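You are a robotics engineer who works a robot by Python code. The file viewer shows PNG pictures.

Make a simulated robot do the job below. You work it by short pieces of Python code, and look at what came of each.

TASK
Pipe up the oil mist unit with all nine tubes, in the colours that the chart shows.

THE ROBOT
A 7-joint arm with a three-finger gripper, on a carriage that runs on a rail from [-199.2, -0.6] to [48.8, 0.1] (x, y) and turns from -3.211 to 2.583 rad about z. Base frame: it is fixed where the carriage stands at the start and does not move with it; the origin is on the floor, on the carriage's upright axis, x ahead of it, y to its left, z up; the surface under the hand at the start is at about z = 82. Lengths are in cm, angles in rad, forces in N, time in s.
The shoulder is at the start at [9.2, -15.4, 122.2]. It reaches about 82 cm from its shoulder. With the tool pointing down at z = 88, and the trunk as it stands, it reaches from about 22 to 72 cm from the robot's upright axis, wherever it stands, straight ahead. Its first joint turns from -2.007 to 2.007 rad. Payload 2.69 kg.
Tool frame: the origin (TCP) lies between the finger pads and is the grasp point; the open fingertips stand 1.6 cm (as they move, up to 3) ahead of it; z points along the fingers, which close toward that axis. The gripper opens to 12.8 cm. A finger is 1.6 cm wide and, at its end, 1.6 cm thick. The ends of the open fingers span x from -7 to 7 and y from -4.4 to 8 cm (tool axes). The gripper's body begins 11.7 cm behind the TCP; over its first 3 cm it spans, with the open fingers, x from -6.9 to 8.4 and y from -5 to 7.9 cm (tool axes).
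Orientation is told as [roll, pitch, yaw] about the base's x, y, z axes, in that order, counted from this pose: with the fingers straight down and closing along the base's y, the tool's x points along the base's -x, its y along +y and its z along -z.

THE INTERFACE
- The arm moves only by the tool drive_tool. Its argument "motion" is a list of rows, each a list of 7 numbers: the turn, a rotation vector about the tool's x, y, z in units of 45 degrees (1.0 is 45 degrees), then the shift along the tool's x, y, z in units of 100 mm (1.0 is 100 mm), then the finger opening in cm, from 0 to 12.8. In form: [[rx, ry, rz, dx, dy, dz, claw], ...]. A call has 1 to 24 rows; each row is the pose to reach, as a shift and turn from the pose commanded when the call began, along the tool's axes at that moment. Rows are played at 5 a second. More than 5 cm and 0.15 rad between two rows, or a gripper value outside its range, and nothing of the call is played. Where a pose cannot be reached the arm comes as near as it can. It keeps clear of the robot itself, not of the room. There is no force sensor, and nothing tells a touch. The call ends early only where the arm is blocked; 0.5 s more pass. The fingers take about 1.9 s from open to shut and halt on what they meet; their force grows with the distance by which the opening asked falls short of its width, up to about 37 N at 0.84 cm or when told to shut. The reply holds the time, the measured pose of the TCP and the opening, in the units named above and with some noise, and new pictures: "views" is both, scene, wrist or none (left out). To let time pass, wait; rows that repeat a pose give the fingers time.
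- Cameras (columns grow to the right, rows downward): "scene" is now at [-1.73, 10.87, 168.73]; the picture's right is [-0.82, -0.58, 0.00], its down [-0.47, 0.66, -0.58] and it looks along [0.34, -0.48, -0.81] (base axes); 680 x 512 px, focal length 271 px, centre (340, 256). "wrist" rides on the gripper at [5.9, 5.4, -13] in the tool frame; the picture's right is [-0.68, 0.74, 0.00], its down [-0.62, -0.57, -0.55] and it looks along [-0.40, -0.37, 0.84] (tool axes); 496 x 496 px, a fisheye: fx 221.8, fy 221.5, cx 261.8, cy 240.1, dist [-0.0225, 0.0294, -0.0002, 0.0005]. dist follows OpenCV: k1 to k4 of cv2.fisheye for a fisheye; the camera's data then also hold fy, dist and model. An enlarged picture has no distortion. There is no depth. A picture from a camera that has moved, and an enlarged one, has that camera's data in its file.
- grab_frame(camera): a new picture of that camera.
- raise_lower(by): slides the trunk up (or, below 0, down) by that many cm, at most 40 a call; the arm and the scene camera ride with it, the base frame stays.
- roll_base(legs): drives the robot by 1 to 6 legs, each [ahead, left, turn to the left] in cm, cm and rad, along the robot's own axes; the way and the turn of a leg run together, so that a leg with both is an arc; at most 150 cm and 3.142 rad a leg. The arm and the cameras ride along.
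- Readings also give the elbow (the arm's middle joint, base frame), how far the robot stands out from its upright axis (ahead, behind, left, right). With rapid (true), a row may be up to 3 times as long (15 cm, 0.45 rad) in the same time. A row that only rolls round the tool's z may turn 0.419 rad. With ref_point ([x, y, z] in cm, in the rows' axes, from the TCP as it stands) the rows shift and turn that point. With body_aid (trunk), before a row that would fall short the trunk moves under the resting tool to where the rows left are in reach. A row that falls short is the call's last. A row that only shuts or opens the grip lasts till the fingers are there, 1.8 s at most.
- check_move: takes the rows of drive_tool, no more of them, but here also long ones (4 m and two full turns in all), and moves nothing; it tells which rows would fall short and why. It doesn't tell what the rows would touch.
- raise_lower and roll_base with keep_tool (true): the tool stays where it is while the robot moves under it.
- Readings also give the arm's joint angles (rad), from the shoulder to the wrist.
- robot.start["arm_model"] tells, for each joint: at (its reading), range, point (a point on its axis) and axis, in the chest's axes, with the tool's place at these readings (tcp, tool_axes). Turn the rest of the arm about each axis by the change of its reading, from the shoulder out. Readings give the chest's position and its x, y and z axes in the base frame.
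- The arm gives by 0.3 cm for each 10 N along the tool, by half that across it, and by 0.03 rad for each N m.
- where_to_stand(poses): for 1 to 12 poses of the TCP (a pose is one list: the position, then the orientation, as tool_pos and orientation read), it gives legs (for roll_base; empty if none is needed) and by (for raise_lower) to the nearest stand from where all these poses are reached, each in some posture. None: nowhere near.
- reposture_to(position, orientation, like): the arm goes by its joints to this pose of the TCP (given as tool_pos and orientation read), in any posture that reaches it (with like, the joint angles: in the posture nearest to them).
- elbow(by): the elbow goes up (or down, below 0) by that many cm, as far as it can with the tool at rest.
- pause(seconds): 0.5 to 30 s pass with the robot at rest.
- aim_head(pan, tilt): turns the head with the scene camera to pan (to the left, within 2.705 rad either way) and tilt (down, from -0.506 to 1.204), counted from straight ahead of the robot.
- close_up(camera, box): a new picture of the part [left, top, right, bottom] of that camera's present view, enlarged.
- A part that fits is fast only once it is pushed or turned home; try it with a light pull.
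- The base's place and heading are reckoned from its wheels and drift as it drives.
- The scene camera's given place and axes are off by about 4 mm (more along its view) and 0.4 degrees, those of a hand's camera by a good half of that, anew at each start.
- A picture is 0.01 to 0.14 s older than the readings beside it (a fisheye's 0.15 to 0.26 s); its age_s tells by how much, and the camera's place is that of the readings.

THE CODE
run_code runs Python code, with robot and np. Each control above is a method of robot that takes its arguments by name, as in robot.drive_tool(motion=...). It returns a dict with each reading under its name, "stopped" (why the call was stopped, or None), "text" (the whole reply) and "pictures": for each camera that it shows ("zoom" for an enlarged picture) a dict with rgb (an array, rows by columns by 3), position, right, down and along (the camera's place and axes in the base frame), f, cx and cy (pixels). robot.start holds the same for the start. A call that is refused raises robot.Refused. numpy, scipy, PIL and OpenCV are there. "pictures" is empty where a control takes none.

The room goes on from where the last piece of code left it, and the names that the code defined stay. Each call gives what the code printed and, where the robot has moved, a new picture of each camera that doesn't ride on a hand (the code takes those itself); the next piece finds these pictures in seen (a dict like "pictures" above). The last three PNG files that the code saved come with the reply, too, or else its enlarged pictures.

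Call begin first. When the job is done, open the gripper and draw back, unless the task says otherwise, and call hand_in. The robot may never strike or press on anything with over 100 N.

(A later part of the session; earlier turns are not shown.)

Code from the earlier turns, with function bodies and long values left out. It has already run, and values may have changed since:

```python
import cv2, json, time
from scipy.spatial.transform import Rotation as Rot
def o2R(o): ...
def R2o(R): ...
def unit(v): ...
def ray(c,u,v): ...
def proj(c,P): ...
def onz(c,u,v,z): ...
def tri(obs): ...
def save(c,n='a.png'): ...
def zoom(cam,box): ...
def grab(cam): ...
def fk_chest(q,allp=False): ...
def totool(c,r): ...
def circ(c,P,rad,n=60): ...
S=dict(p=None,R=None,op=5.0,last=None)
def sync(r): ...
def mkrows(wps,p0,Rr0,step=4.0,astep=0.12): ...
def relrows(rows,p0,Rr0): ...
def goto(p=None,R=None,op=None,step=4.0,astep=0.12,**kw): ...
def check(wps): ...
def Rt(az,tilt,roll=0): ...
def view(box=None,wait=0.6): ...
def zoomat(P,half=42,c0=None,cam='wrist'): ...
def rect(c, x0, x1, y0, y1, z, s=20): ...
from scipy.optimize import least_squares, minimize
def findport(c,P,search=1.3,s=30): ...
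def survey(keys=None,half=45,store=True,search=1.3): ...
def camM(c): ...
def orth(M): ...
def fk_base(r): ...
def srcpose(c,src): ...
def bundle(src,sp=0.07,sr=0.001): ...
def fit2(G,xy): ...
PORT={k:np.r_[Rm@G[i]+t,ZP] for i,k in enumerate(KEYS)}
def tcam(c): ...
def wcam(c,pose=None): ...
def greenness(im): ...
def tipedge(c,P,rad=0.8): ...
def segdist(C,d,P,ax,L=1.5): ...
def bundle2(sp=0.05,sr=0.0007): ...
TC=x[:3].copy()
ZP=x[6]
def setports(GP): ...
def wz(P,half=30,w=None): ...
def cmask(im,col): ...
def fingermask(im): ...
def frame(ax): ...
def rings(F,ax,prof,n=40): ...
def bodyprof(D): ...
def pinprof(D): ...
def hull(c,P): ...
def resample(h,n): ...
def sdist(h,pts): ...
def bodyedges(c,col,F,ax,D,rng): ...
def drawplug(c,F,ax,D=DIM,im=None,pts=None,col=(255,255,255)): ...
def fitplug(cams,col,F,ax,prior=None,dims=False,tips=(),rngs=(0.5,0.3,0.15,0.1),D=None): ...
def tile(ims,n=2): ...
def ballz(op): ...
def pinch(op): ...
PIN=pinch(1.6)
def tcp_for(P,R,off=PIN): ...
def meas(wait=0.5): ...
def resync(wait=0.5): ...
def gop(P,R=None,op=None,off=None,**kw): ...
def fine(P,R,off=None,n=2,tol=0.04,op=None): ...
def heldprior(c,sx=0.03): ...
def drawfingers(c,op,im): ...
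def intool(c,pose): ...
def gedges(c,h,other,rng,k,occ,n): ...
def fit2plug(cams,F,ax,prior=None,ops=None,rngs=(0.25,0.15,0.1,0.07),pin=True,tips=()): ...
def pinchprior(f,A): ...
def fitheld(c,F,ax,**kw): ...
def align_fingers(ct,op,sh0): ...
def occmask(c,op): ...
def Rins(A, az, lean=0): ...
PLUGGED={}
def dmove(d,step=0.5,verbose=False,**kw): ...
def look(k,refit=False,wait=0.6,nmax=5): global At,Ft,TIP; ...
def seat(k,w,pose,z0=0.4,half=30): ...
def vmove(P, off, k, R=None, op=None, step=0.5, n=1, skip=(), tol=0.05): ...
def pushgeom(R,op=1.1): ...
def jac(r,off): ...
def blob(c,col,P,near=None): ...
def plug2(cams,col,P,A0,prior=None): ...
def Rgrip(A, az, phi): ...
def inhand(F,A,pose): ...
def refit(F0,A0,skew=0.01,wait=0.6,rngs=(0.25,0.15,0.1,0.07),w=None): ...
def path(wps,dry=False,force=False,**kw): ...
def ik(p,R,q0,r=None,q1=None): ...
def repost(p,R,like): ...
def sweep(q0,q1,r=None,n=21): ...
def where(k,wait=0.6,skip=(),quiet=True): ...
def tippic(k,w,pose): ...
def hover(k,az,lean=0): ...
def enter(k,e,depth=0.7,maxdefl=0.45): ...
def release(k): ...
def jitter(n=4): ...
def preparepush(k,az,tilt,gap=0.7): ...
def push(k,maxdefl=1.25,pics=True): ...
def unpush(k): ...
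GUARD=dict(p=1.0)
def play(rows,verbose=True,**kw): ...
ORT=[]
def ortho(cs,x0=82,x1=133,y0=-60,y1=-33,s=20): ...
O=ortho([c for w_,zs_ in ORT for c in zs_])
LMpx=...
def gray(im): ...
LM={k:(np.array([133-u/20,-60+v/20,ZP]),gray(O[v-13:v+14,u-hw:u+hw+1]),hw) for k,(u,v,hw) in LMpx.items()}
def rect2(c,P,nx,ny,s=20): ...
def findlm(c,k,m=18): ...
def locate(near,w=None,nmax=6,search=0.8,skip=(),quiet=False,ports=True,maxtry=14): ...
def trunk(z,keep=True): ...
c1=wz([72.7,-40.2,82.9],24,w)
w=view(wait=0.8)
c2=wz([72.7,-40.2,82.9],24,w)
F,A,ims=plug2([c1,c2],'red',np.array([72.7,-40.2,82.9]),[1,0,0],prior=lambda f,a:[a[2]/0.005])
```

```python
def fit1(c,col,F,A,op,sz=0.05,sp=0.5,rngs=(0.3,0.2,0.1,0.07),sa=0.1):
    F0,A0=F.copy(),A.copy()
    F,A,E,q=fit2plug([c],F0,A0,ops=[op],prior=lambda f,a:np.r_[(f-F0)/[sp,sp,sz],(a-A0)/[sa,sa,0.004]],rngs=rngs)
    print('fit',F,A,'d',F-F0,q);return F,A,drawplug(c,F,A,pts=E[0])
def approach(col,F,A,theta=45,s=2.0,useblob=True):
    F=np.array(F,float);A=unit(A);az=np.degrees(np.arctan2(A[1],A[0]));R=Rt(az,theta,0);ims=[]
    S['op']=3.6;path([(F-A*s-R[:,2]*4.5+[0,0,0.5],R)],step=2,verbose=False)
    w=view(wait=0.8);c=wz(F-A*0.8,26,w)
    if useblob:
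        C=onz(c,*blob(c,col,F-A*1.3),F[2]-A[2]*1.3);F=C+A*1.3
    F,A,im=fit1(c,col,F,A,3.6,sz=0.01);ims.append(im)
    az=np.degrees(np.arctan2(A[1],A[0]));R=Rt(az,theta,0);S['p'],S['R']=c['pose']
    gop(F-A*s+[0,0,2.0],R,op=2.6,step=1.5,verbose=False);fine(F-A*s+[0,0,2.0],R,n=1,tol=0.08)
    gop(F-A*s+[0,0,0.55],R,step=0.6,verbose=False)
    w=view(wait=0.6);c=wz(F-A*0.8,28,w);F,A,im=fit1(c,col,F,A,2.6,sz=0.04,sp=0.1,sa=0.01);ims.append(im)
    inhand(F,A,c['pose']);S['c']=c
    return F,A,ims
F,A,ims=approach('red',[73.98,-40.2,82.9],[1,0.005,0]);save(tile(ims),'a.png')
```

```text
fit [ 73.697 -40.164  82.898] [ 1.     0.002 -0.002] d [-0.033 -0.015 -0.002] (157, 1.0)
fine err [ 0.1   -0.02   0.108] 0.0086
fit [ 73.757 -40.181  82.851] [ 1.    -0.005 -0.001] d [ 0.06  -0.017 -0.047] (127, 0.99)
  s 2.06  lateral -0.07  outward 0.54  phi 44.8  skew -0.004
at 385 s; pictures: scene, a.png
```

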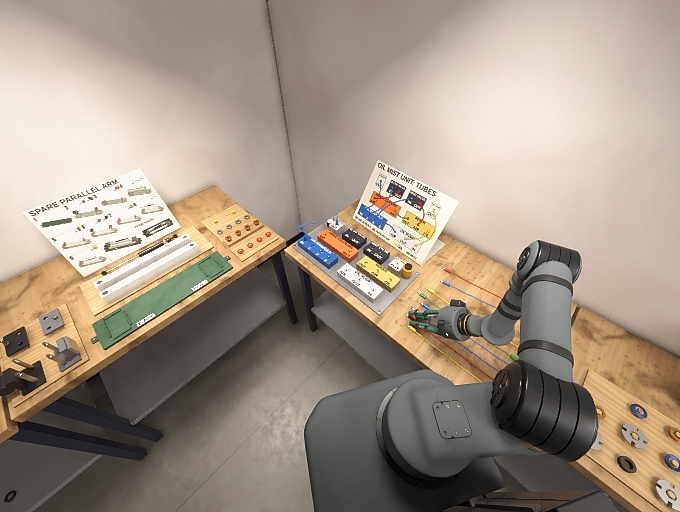

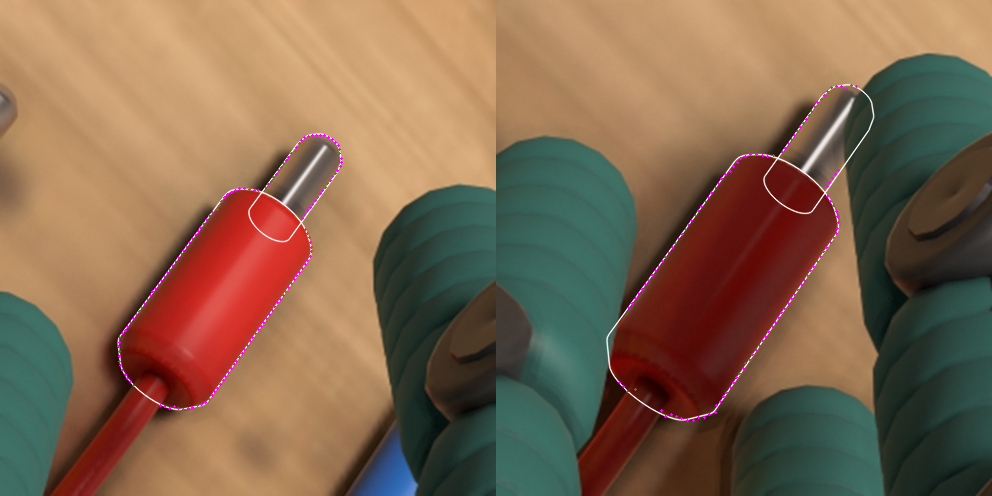

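```python
def grabtable(col,F,A,s=2.0,extra=0.15):
    c=S['c'];S['p'],S['R']=c['pose'];R=S['R']
    gop(F-A*s+[0,0,0.3],R,op=2.1,step=0.3,verbose=False)
    gop(F-A*s+[0,0,0.17-extra],R,op=2.1,step=0.15,verbose=False)
    w=view(wait=0.6);c=wz(F-A*0.8,28,w);p,Rm_=c['pose'];print('fk-cmd',p-S['p'])
    F,A,im=fit1(c,col,F,A,2.1,sz=0.04,sp=0.1,sa=0.01,rngs=(0.2,0.1,0.07));f,a=inhand(F,A,c['pose'])
    goto(op=1.6,verbose=False);goto(op=0.9,verbose=False)
    dmove([0,0,2.5],step=0.8)
    f=f+[-f[0],0.03,0];a=unit([a[0]*0.7,a[1],a[2]])
    Ft,At,im2=refit(f,a,0.005)
    return Ft,At,[im,im2]
Ft,At,ims=grabtable('red',F,A);save(tile(ims),'a.png')
```

```text
fk-cmd [-0.047 -0.084  0.292]
fit [ 73.822 -40.247  82.877] [ 1.    -0.002 -0.001] d [ 0.065 -0.066  0.026] (95, 0.97)
  s 2.11  lateral 0.01  outward 0.29  phi 44.6  skew -0.003
  s 2.14  lateral 0.00  outward 0.18  phi 45.0  skew -0.001
  open 1.55 tip [-0.004  1.59   4.937] (71, 1.0)
at 395 s; pictures: scene, a.png
```

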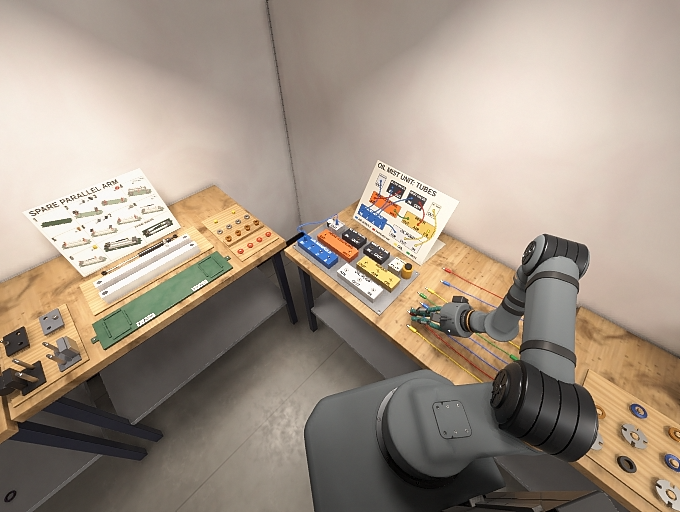

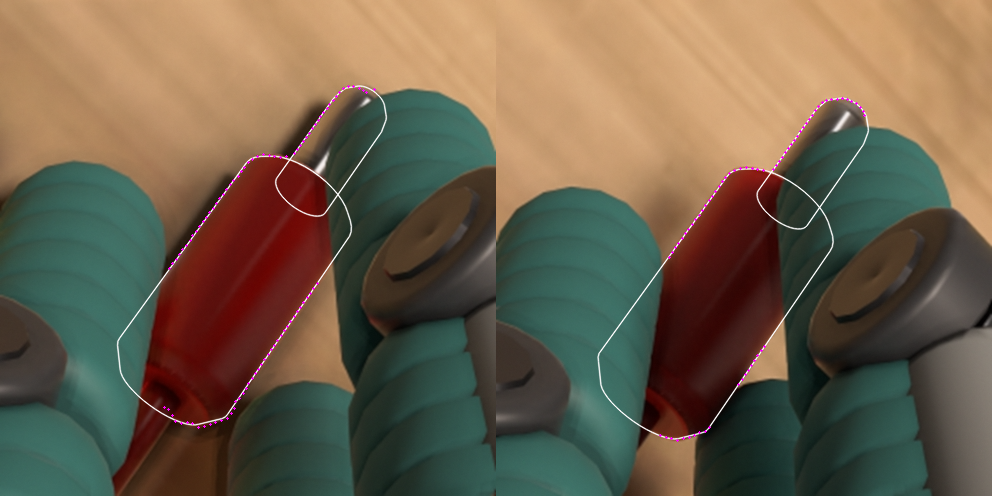

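```python
def liftout(y0,az=-28,x1=112,ztr=110):
    P=S['p']+S['R']@PIN
    path([([P[0]+4,y0,97],Rt(0,32,0)),([P[0]+6,y0,110],Rt(0,14,-10)),([P[0]+7,y0*0.8-7,121.5],Rt(0,0,-30))],step=1.8,astep=0.08,verbose=False)
    r=robot.pause(seconds=1.0);sc=grab('scene');z1=zoomat([78,y0,98],110,sc,'scene')
    path([([88,-22,122],Rt(60,0,0)),([100,-19,120],Rt(-25,0,180)),([106,-20,117],Rt(-25,20,180))],step=1.6,astep=0.09,verbose=False)
    trunk(ztr,keep=False)
    path([([x1,-22,97],Rins(At,az))],step=1.5,astep=0.06)
    return z1
z1=liftout(-40.2,-31,115,108);save(z1,'b.png')
w=view(wait=1.0);save(w,'c.png')
Ft,At,im=refit(Ft,At,0.002,w=w,rngs=(0.15,0.1,0.07));save(im,'a.png')
```

```text
at [113.05 -20.86  98.21] err [-0.076  0.013  0.157] 0.005 open 1.55 q [ 0.476 -1.187  0.468  1.899 -1.484  0.564  0.134]
  s 2.13  lateral -0.00  outward 0.20  phi 47.6  skew -0.003
  open 1.55 tip [-0.012  1.686  4.831] (71, 0.96)
at 420 s; pictures: scene, b.png, c.png, a.png
```

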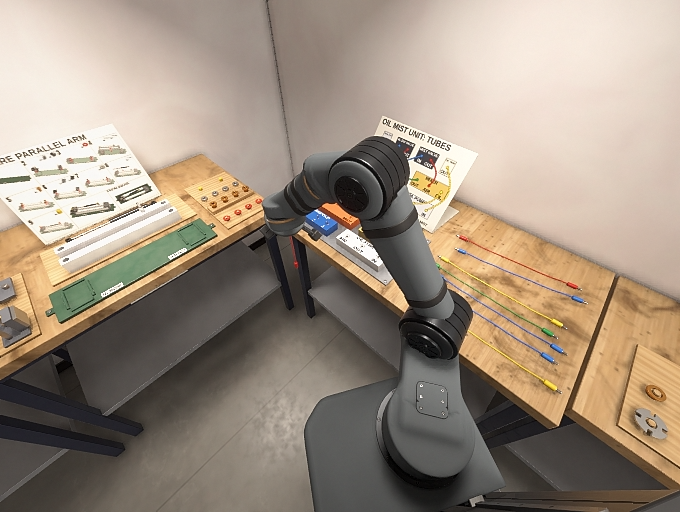

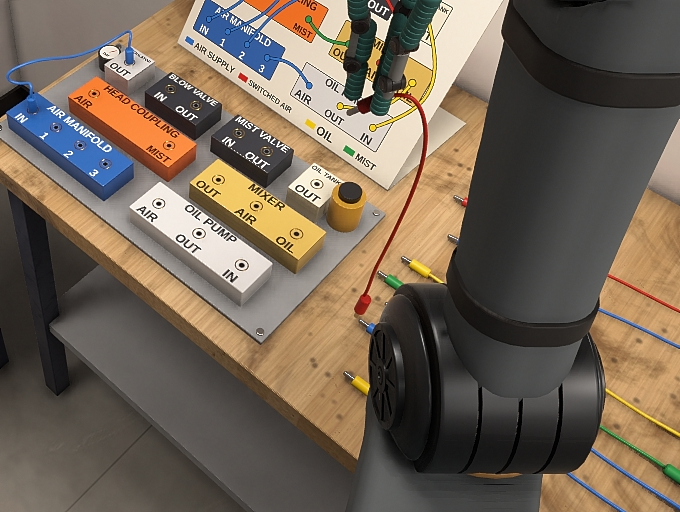

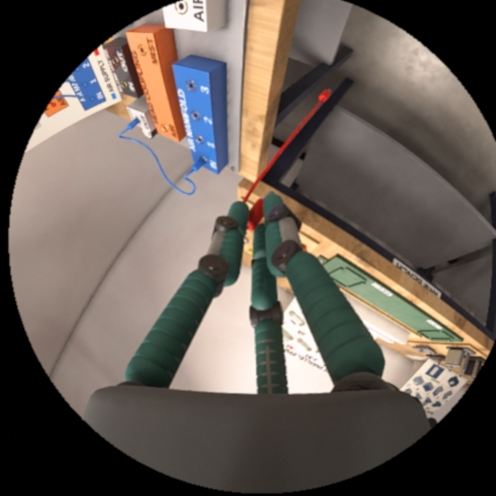

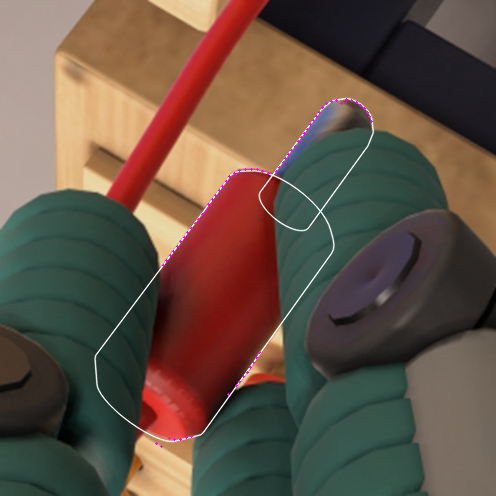

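```python
R=Rins(At,-31)
path([([120,-27,96],R),([122,-37,96],R),(PORT['hAIR']+[-0.5,0.3,7.5],R)],step=1.2)
w=view(wait=1.2);save(w,'c.png')
Ft,At,im=refit(Ft,At,0.002,w=w,rngs=(0.15,0.1,0.07))
e,ims=hover('hAIR',-31);save(tile([im]+list(ims),3),'a.png')
sc=grab('scene');save(zoomat([124,-36,82],50,sc,'scene'),'b.png')
```

```text
at [122.1  -44.92  95.05] err [-0.013 -0.048  0.218] 0.004 open 1.55 q [ 0.304 -0.41   0.852  1.333 -0.586  0.171 -1.014]
  s 2.14  lateral -0.00  outward 0.18  phi 47.1  skew -0.005
  open 1.55 tip [-0.018  1.68   4.851] (71, 0.9)
locate [('hAIR', 0.4), ('hA', 0.2), ('HEAD', 0.5), ('m1', 0.0), ('rO', 0.2), ('AIRm', 0.1)] dp [ 0.061 -0.086  0.141] dr [ 0.104  0.007 -0.616]
locate [('hAIR', 0.4), ('hA', 0.3), ('HEAD', 0.2), ('m1', 0.2), ('rO', 0.2), ('AIRm', 0.6)] dp [ 0.102 -0.079  0.163] dr [-0.336 -0.326 -0.24 ]
tip rel port [-0.007  0.015  0.592] axis [ 0.  0. -1.] q [ 0.23  -0.309  0.918  1.349 -0.796  0.089 -0.777]
at 441 s; pictures: scene, c.png, a.png, b.png
```

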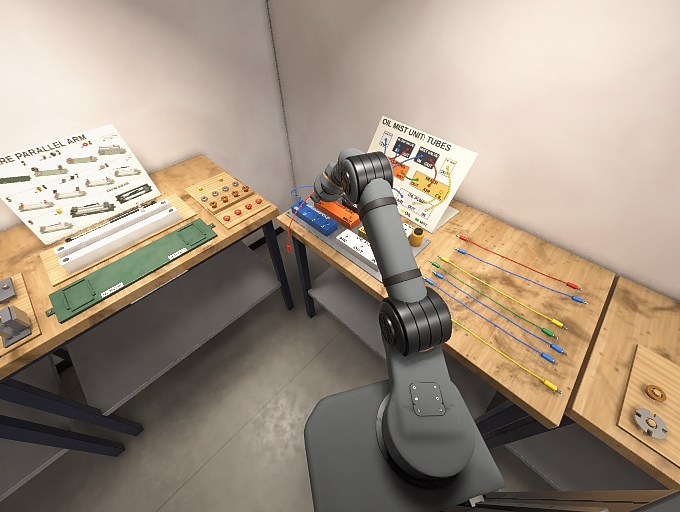

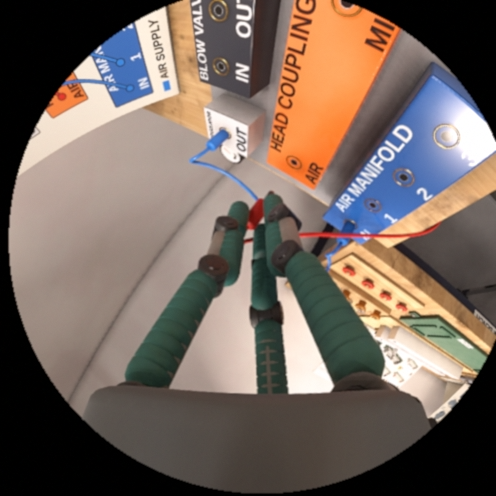

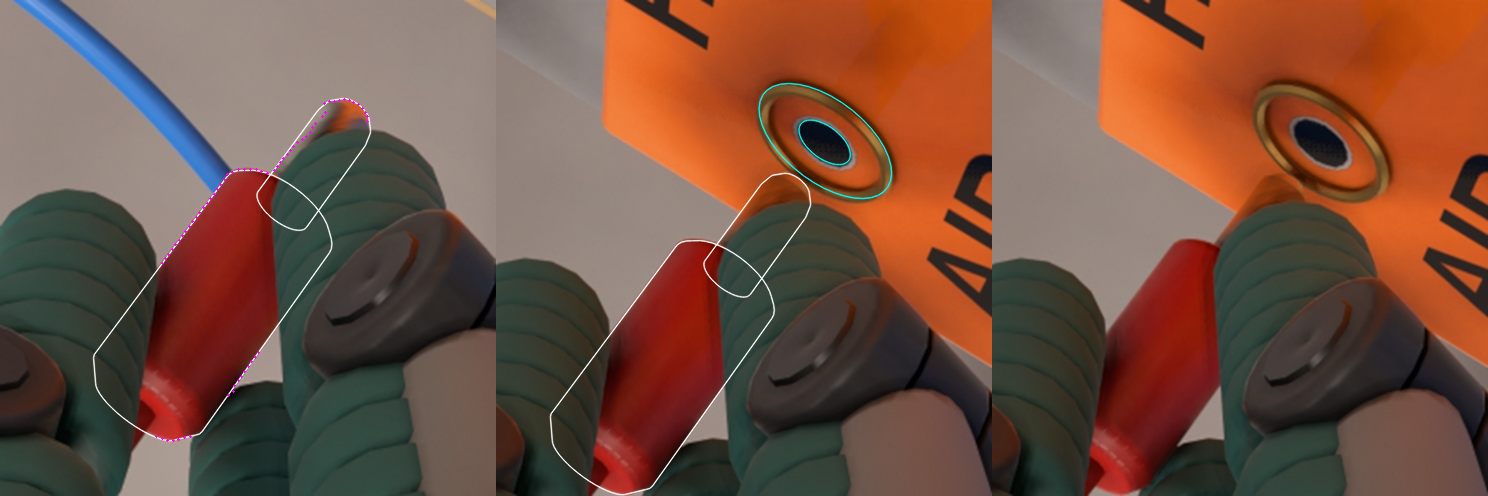

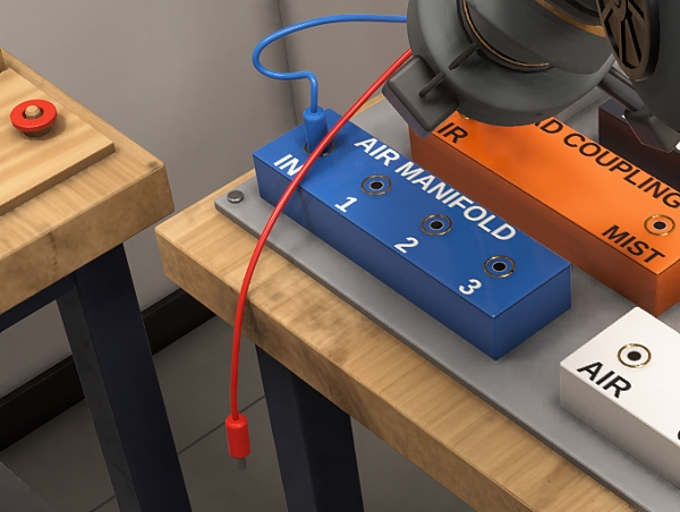

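```python
e,ims=enter('hAIR',e,depth=0.78);save(tile(ims),'a.png')
```

```text
tip [ 0.064 -0.074  0.021]
tip [ 0.092 -0.084  0.012] defl 0.29 1.55
tip [ 0.083 -0.073  0.005] defl 0.50 1.55
at 453 s; pictures: scene, a.png
```

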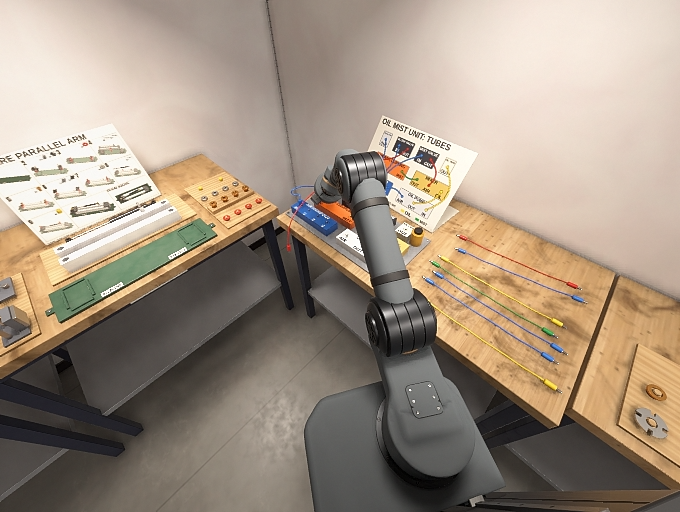

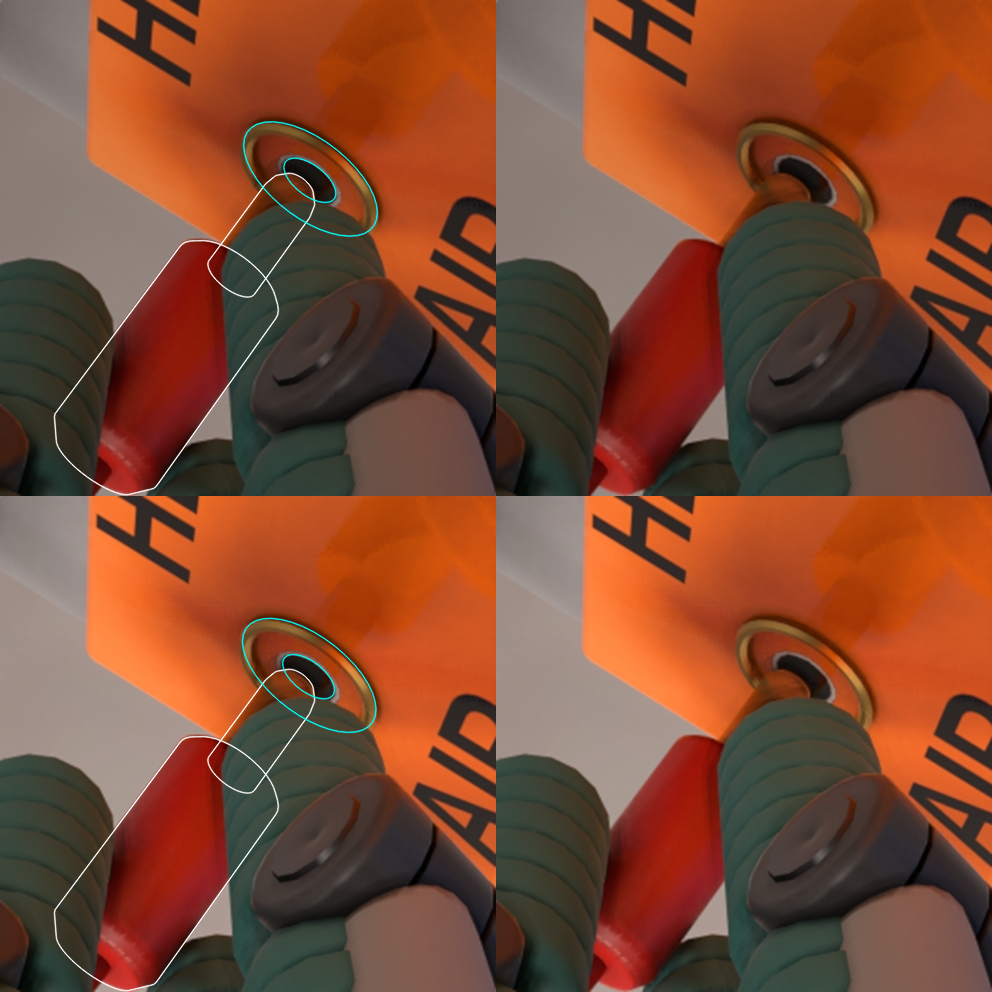

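```python
def center(k,z=0.17,tol=0.03,n=6,bias=(0,0)):
    TIP=Ft+At*1.42
    for i in range(n):
        w,pose=where(k,0.6,skip=[k]);e=pose[0]+pose[1]@TIP-PORT[k]-np.r_[bias,0];print(' c',e)
        if np.hypot(*e[:2])<tol and abs(e[2]-z)<0.08: break
        if i<n-1: dmove([-e[0]*0.8,-e[1]*0.8,(z-e[2])*0.9],step=0.25)
    return e
def enter(k,depth=0.75,maxdefl=0.5,bias=(0,0)):
    TIP=Ft+At*1.42;h=unit(np.r_[S['R'][:2,2],0]);ims=[]
    e=center(k,bias=bias);zc=e[2];ok=True
    for i in range(8):
        dz=e[2]+0.22 if i==0 else 0.22
        lat=-np.r_[e[:2],0]*0.6-(h*0.2*dz if i>0 else 0)
        dmove(lat+[0,0,-dz],step=0.15);zc-=dz
        w,pose=where(k,0.7,skip=[k]);e=pose[0]+pose[1]@TIP-PORT[k]-np.r_[bias,0];print('tip',e,'defl %.2f'%(e[2]-zc),w['r']['opening'])
        if i==0: ims+=tippic(k,w,pose)
        if i==1 and e[2]>-0.12: ok=False;print('NOT IN');break
        if e[2]<-depth+0.05 or e[2]-zc>maxdefl: break
    ims+=tippic(k,w,pose);S['defl']=e[2]-zc
    return ok,e,ims
dmove(np.array([0,0,0.9])+unit(np.r_[S['R'][:2,2],0])*0.1,step=0.3)
Ft,At,im=refit(Ft,At,0.002,rngs=(0.1,0.07))
ok,e,ims=enter('hAIR');save(tile([im]+ims,3),'a.png')
```

```text
s 2.15  lateral 0.00  outward 0.18  phi 45.2  skew -0.004
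  open 1.55 tip [-0.014  1.605  4.942] (75, 0.99)
 c [ 0.085 -0.049  0.391]
 c [0.006 0.036 0.18 ]
 c [-0.066 -0.024  0.177]
 c [ 0.08  -0.022  0.166]
 c [-0.053 -0.01   0.152]
 c [0.018 0.065 0.148]
tip [ 0.066 -0.003 -0.005] defl 0.21 1.55
locate [('HEAD', 8.5), ('m1', 13.0), ('rO', 1.3), ('AIRm', 7.8), ('m2', 1.7), ('COUP', 0.4)] dp [-0.273  0.18  -0.096] dr [ -2.177 -39.099  -0.053]
tip [-0.086  0.009 -0.017] defl 0.42 1.55
NOT IN
at 480 s; pictures: scene, a.png
```

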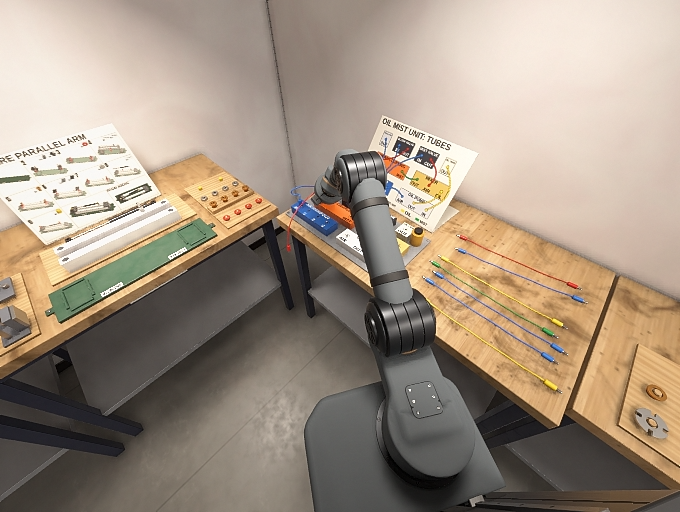

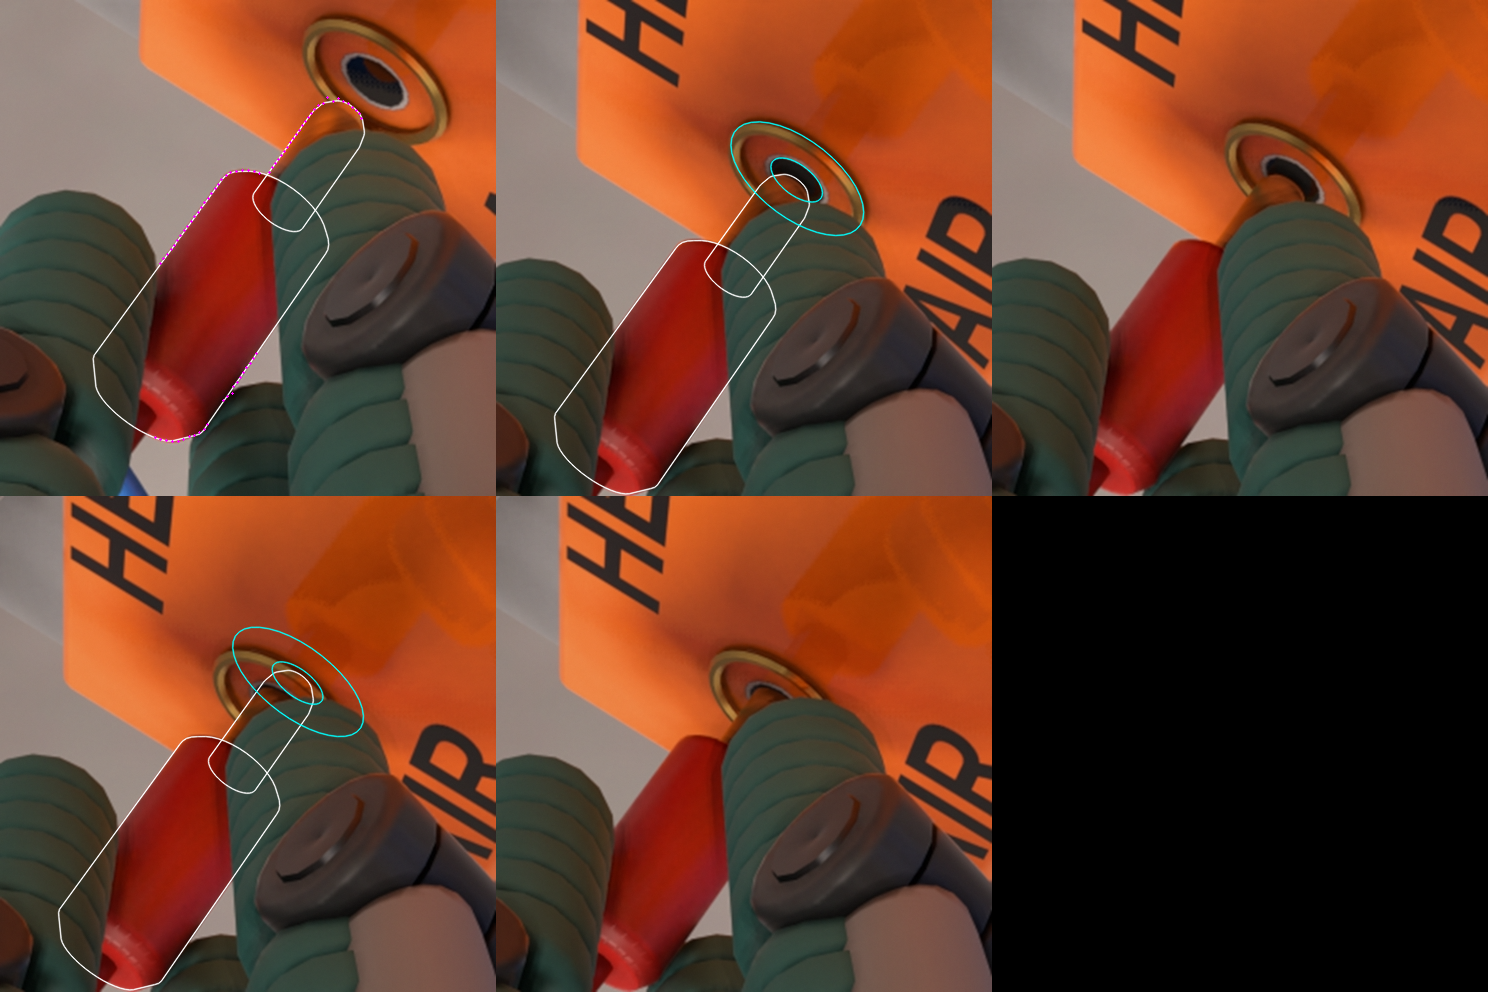

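```python
def deeper(k,zc,depth=0.75,maxdefl=0.5,bias=(0,0)):
    TIP=Ft+At*1.42;h=unit(np.r_[S['R'][:2,2],0])
    for i in range(7):
        w,pose=where(k,0.7,skip=[k]);e=pose[0]+pose[1]@TIP-PORT[k]-np.r_[bias,0];print('tip',e,'defl %.2f'%(e[2]-zc),w['r']['opening'])
        if e[2]<-depth+0.05 or e[2]-zc>maxdefl or i==6: break
        dz=0.22;dmove(-np.r_[e[:2],0]*0.5-h*0.2*dz+[0,0,-dz],step=0.15);zc-=dz
    S['defl']=e[2]-zc;S['zc']=zc
    return e,list(tippic(k,w,pose))
e,ims=deeper('hAIR',-0.44,0.78);save(tile(ims),'a.png')
```

```text
tip [-0.101  0.003 -0.346] defl 0.09 1.55
tip [-0.098 -0.007 -0.386] defl 0.27 1.55
tip [-0.089 -0.008 -0.65 ] defl 0.23 1.55
tip [-0.062 -0.018 -0.761] defl 0.34 1.55
at 494 s; pictures: scene, a.png
```

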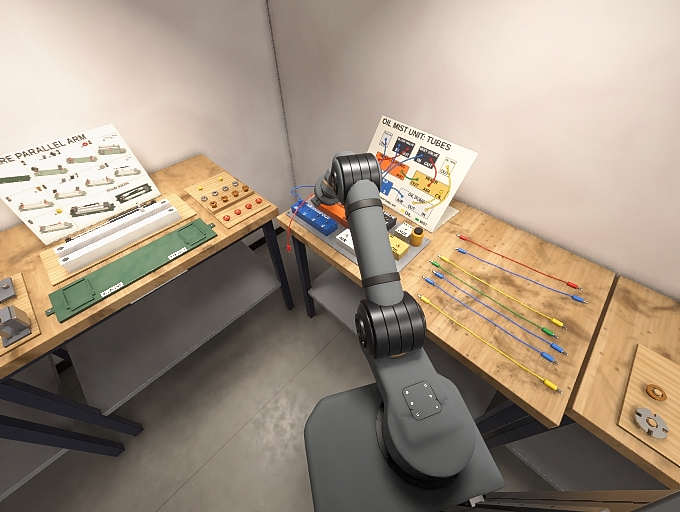

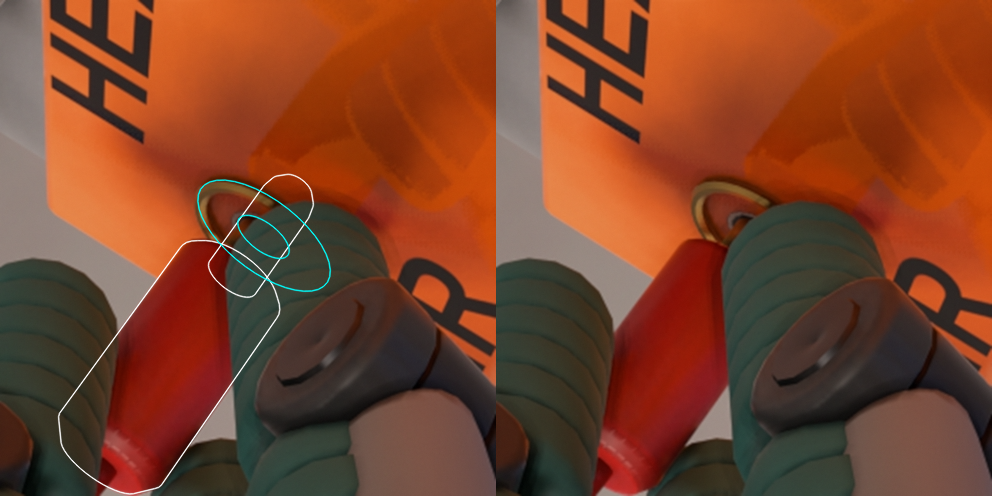

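```python
XB=-0.033
def refit(F0,A0,skew=0.01,wait=0.6,rngs=(0.25,0.15,0.1,0.07),w=None):
    w=view(wait=wait) if w is None else w;p,Rm_=fk_base(w['r']);c=wz(p+Rm_@(F0-A0*0.6),28,w);ct=tcam(c);op=w['r']['opening']
    pr=lambda f,A:[((f-A*np.dot(f-PIN,A))[0]-XB)/0.003,(A[0]-A0[0])/skew]
    F,A,E,q=fit2plug([ct],F0,A0,prior=pr,ops=[op],rngs=rngs)
    inhand(F,A,(np.zeros(3),np.eye(3)));print('  open',op,'tip',F+A*1.42,q)
    return F,A,drawplug(ct,F,A,pts=E[0])
def push(k,maxdefl=1.4):
    d=S['push'];sh,off,h,e,zc=d['sh'],d['off'],d['h'],d['e'],d['zc'];GUARD['p']=2.2;mx=0
    for i in range(18):
        defl=e[2]-zc;free=(zc>d['gap']+3.3);z0=e[2]
        dz=zc-(d['gap']+3.05) if free else (0.27 if defl<0.6 else 0.18)
        lat=-np.r_[e[:2],0]*0.6-(0 if free else h*0.22*dz)
        dmove(lat+[0,0,-dz],step=0.2);zc-=dz
        w,pose=where(k,0.8,skip=[k]);e=pose[0]+pose[1]@off-PORT[k]-sh;print('pinch',e,'defl %.2f'%(e[2]-zc),w['r']['opening'])
        d.update(e=e,zc=zc);mx=max(mx,e[2]-zc)
        if e[2]<3.03 and z0-e[2]<0.07 and e[2]-zc>0.5: print('HOME');break
        if e[2]-zc>maxdefl or e[2]<2.7: print('LIMIT');break
    c=wz(PORT[k]+[0,0,1.3],30,w);return c['rgb']
release('hAIR')
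F,A,im1,c=preparepush('hAIR',-31,46,0.66)
save(im1,'a.png')
```

```text
locate [('hA', 0.3), ('HEAD', 0.2), ('m1', 0.5), ('rO', 0.1), ('AIRm', 0.3), ('MANI', 0.9)] dp [0.087 0.027 0.149] dr [-1.945  0.048  0.342]
pinch [ 0.012 -0.043  4.347] 1.17 [ 0.323 -0.428  0.948  1.244 -0.471  0.197 -1.141]
seat hAIR [0.002 0.032 0.594] [-0.014 -0.022 -1.   ] (72, 0.99)
at 505 s; pictures: scene, a.png
```

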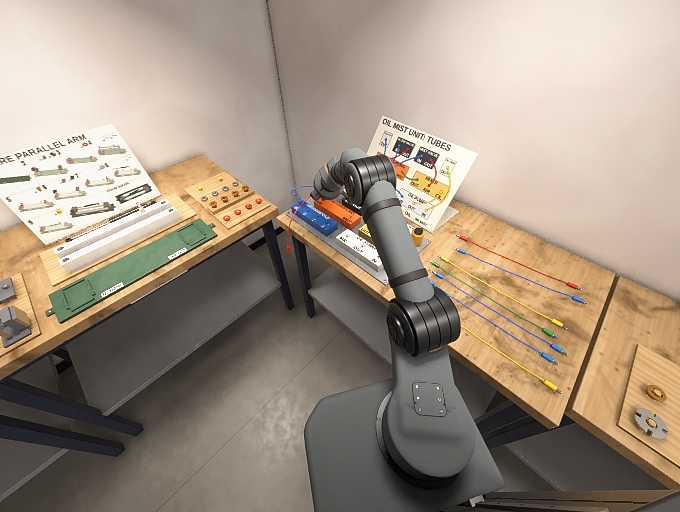

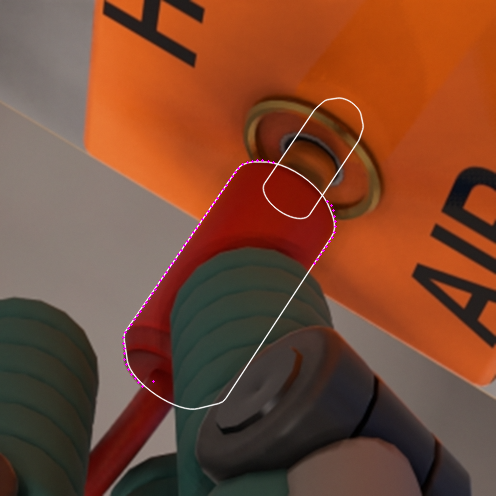

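```python
im=push('hAIR',1.35);save(im,'a.png')
```

```text
pinch [-0.031  0.009  3.803] defl 0.09 1.17
pinch [-0.026 -0.005  3.759] defl 0.32 1.17
pinch [-0.041  0.001  3.678] defl 0.51 1.18
pinch [-0.056  0.082  3.614] defl 0.71 1.18
pinch [-0.027  0.     3.54 ] defl 0.82 1.18
pinch [ 0.    -0.028  3.495] defl 0.95 1.23
pinch [-0.11   0.025  3.389] defl 1.03 1.32
pinch [-0.104  0.014  3.006] defl 0.83 1.32
pinch [-0.118  0.042  2.992] defl 0.99 1.32
HOME
at 518 s; pictures: scene, a.png
```

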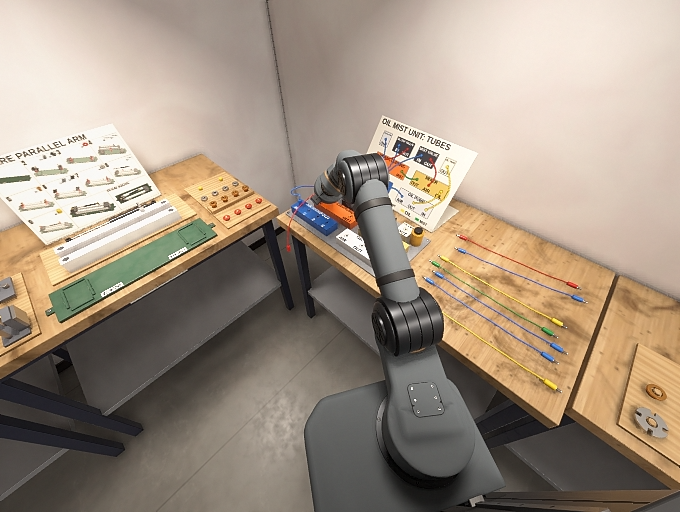

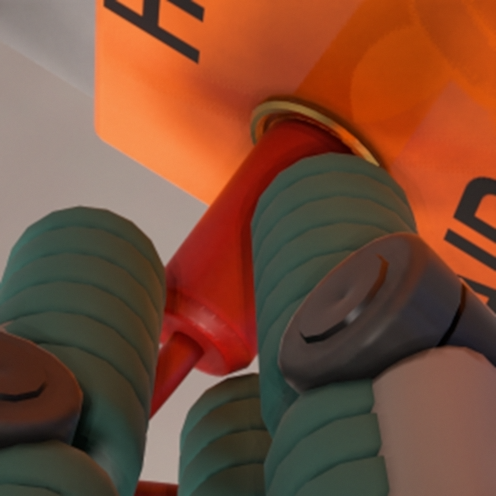

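```python
def retreat(k,col,d=8):
    PLUGGED[k]=col;GUARD['p']=1.0;resync();goto(S['p']-S['R'][:,2]*d,step=2,verbose=False)
def topick(y0):
    path([([98,-40,107],Rt(-30,15,180))],step=3,verbose=False)
    trunk(125)
    path([([90,-40,108],Rt(90,0,0)),([82,-40*0.5+y0*0.5,104],Rt(0,0,0)),([74,y0,96],Rt(0,28,0))],step=3,verbose=False)
F,A,im2,c=unpush('hAIR');retreat('hAIR','red')
topick(-43.8)
F,A,ims=approach('blue',[73.9,-43.78,82.88],[1,0.01,0]);save(tile([im2,c['rgb']]+ims),'a.png')
```

```text
locate [('HEAD', 0.2), ('m1', 0.2), ('rO', 0.1), ('AIRm', 0.3), ('MANI', 1.1), ('m2', 0.4)] dp [0.142 0.012 0.098] dr [-1.578 -0.605  1.81 ]
seat hAIR [-0.004 -0.007  0.033] [-0.003  0.003 -1.   ] (74, 0.85)
fit [ 73.783 -43.875  82.885] [1.    0.001 0.002] d [-0.029  0.005  0.005] (154, 1.0)
fine err [-0.016 -0.155  0.094] 0.0024
fit [ 73.842 -43.791  82.882] [ 1.    -0.003  0.004] d [ 0.059  0.083 -0.003] (121, 1.0)
  s 2.06  lateral 0.15  outward 0.55  phi 45.0  skew -0.004
at 545 s; pictures: scene, a.png
```

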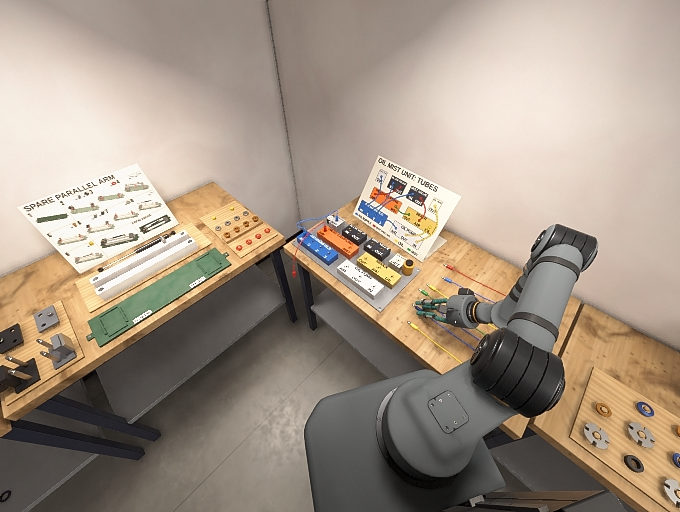

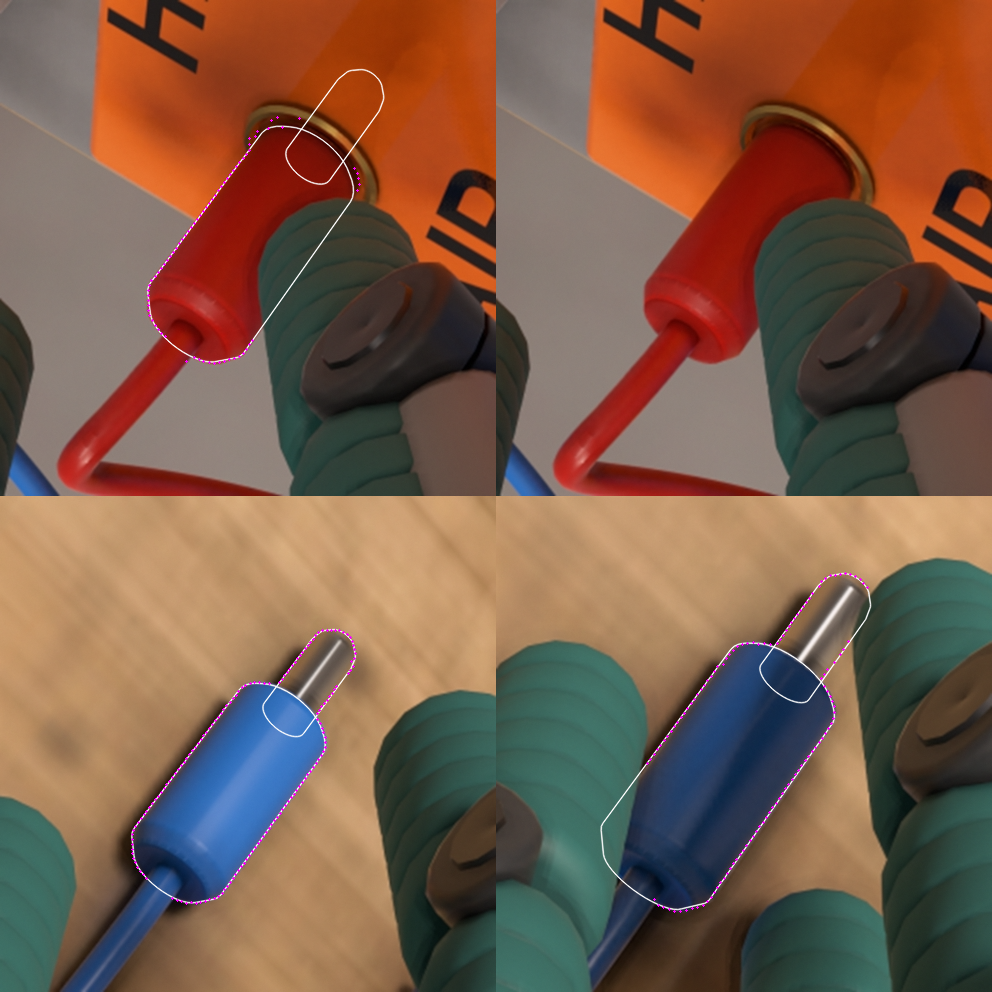

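```python
Ft,At,ims=grabtable('blue',F,A)
assert 1.35<S['last']['opening']<1.7
z1=liftout(-43.8,-27,108,108);save(z1,'b.png')
w=view(wait=1.5);save(w,'c.png')
Ft,At,im=refit(Ft,At,0.002,w=w,rngs=(0.15,0.1,0.07));save(tile(ims+[im],3),'a.png')
```

```text
fk-cmd [0.063 0.028 0.169]
fit [ 73.883 -43.719  82.879] [1.    0.002 0.004] d [ 0.041  0.072 -0.002] (90, 0.93)
  s 1.97  lateral 0.03  outward 0.19  phi 44.8  skew -0.001
  s 2.10  lateral -0.03  outward 0.22  phi 44.8  skew 0.010
  open 1.55 tip [0.003 1.528 4.947] (75, 0.99)
at [106.11 -21.19  97.93] err [ 0.059 -0.171 -0.132] 0.008 open 1.55 q [ 0.653 -1.382  0.335  2.143 -1.709  0.506  0.38 ]
  s 2.07  lateral -0.03  outward 0.26  phi 48.1  skew 0.010
  open 1.55 tip [0.001 1.626 4.816] (74, 0.93)
at 579 s; pictures: scene, b.png, c.png, a.png
```

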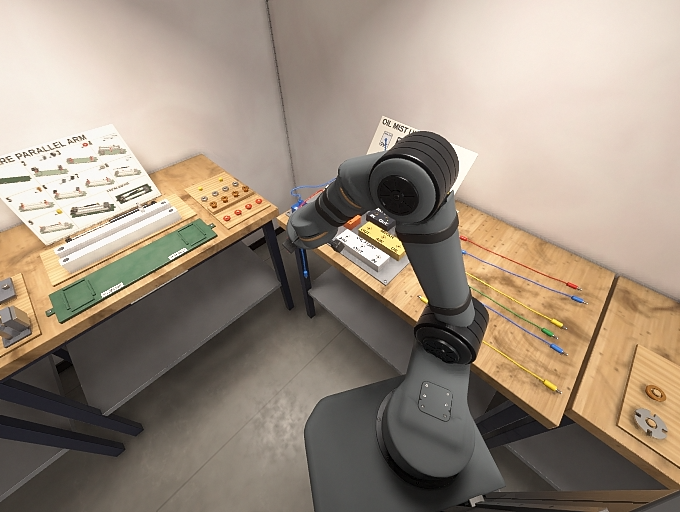

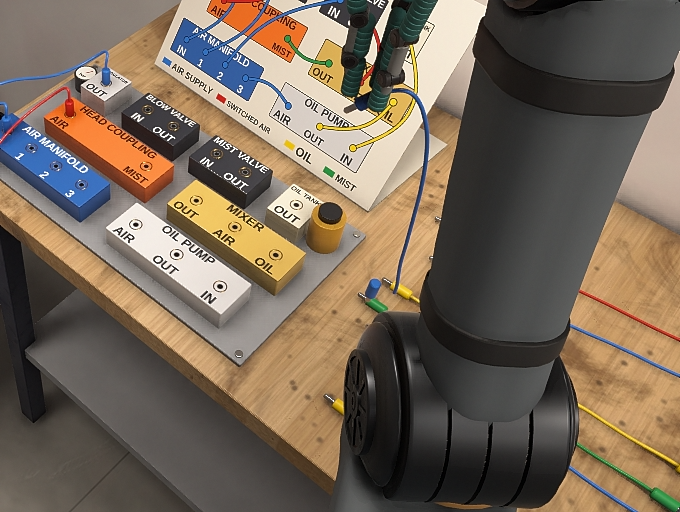

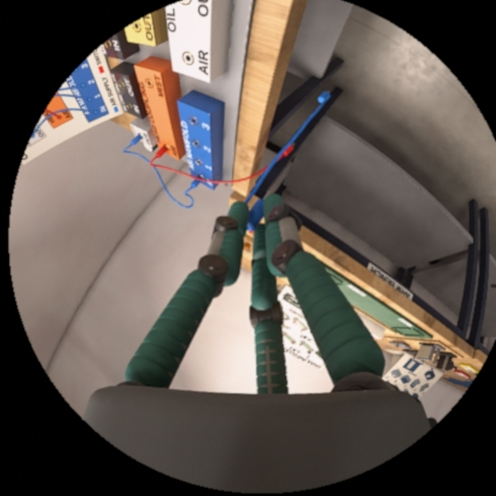

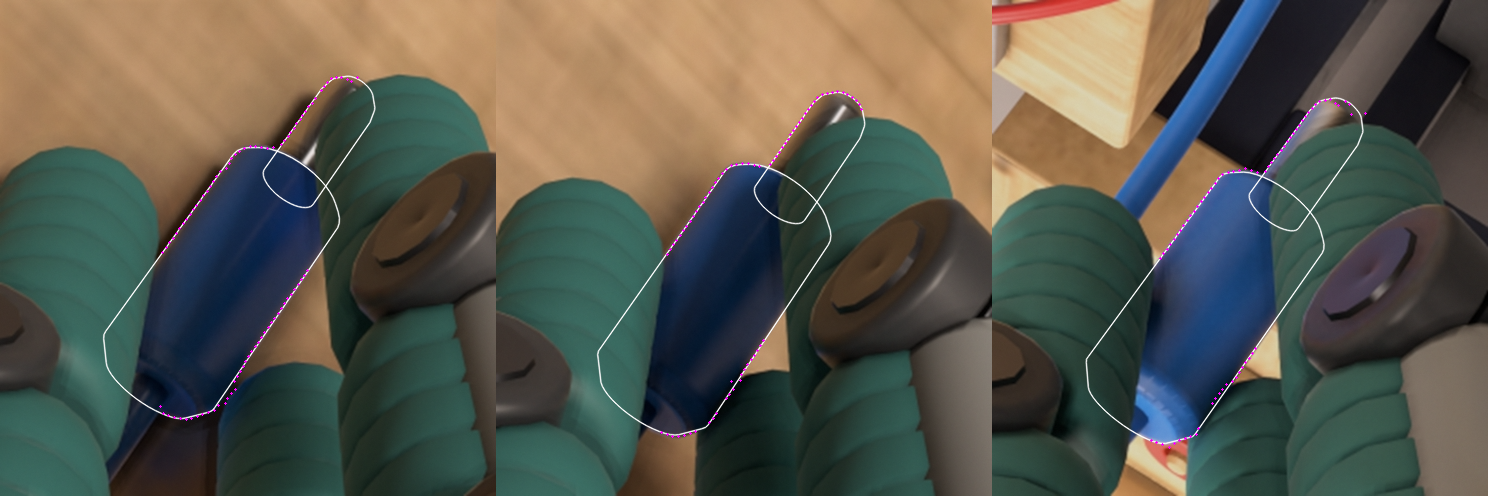

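```python
def hover(k,az,lean=0):
    TIP=Ft+At*1.42;R=Rins(At,az,lean)
    for z in (2.0,0.6):
        w,pose=where(k,quiet=(z!=2.0));S['p'],S['R']=pose;gop(PORT[k]+[0,0,z],R,off=TIP,step=0.8,verbose=False)
    w,pose=where(k,quiet=False);e=pose[0]+pose[1]@TIP-PORT[k];print('tip rel port',e,'axis',pose[1]@At,'q',np.array(w['r']['joint angles']))
    return e,list(tippic(k,w,pose))
def center(k,z=0.17,tol=0.045,n=7,bias=(0,0)):
    TIP=Ft+At*1.42
    for i in range(n):
        w,pose=where(k,0.6,skip=[k]);e=pose[0]+pose[1]@TIP-PORT[k]-np.r_[bias,0];print(' c',e)
        if np.hypot(*e[:2])<tol and abs(e[2]-z)<0.1: break
        g=0.8 if np.hypot(*e[:2])>0.12 else 0.45
        if i<n-1: dmove([-e[0]*g,-e[1]*g,(z-e[2])*0.9],step=0.25)
    return e
def enter(k,depth=0.75,maxdefl=0.5,bias=(0,0)):
    TIP=Ft+At*1.42;h=unit(np.r_[S['R'][:2,2],0]);lat_=np.cross([0,0,1],h);ims=[]
    e=center(k,bias=bias);zc=e[2]
    def m():
        w,pose=where(k,0.9,skip=[k]);e=pose[0]+pose[1]@TIP-PORT[k]-np.r_[bias,0];print('tip',e,'defl %.2f'%(e[2]-zc),w['r']['opening']);return w,pose,e
    dz=e[2]+0.22;dmove(-np.r_[e[:2],0]*0.4+[0,0,-dz],step=0.15);zc-=dz
    w,pose,e=m()
    for i in range(5):
        if e[2]<-0.13: break
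        # resting on the rim: slide toward the centre under a light load
        v=-np.r_[e[:2],0];dz=0.08 if zc>-0.33 else 0
        dmove(v*0.9-h*0.02+[0,0,-dz],step=0.15);zc-=dz;w,pose,e=m()
    ims+=tippic(k,w,pose)
    if e[2]>-0.13: print('NOT IN');S['zc']=zc;S['defl']=e[2]-zc;return False,e,ims
    dz=0.22;dmove(-np.r_[e[:2],0]*0.4-h*0.2*dz+[0,0,-dz],step=0.15);zc-=dz
    e,im=deeper(k,zc,depth,maxdefl,bias)
    return True,e,ims+im
At=unit([0.001,At[1],At[2]])
R=Rins(At,-27)
path([([111,-32,95.5],R),([118,-37,95],R),(PORT['m1']+[-0.7,0.3,7.5],R)],step=1.2)
w=view(wait=1.2);save(w,'c.png')
Ft,At,im=refit(Ft,At,0.0007,w=w,rngs=(0.15,0.1,0.07))
e,ims=hover('m1',-27);save(tile([im]+list(ims),3),'a.png')
sc=grab('scene');save(zoomat([124,-36,80],50,sc,'scene'),'b.png')
```

```text
at [120.87 -36.71  94.85] err [ 0.079 -0.197  0.038] 0.004 open 1.55 q [ 0.4   -0.668  0.74   1.592 -1.784  0.166  0.26 ]
  s 2.09  lateral -0.03  outward 0.29  phi 48.3  skew 0.001
  open 1.55 tip [-0.028  1.627  4.84 ] (78, 1.0)
locate [('m1', 0.4), ('m2', 0.1), ('n1', 0.2), ('MANI', 0.4), ('AIRm', 0.2), ('n2', 0.2)] dp [ 0.12  -0.004  0.092] dr [-0.111  0.182 -0.172]
locate [('m2', 0.3), ('n1', 0.6), ('MANI', 0.3), ('AIRm', 0.7), ('n2', 0.8), ('hA', 0.2)] dp [ 0.073 -0.133  0.187] dr [ 0.461 -0.801 -0.997]
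tip rel port [-0.004  0.048  0.614] axis [-0. -0. -1.] q [ 0.553 -0.866  0.873  1.484 -1.868  0.206  0.354]
at 599 s; pictures: scene, c.png, a.png, b.png
```

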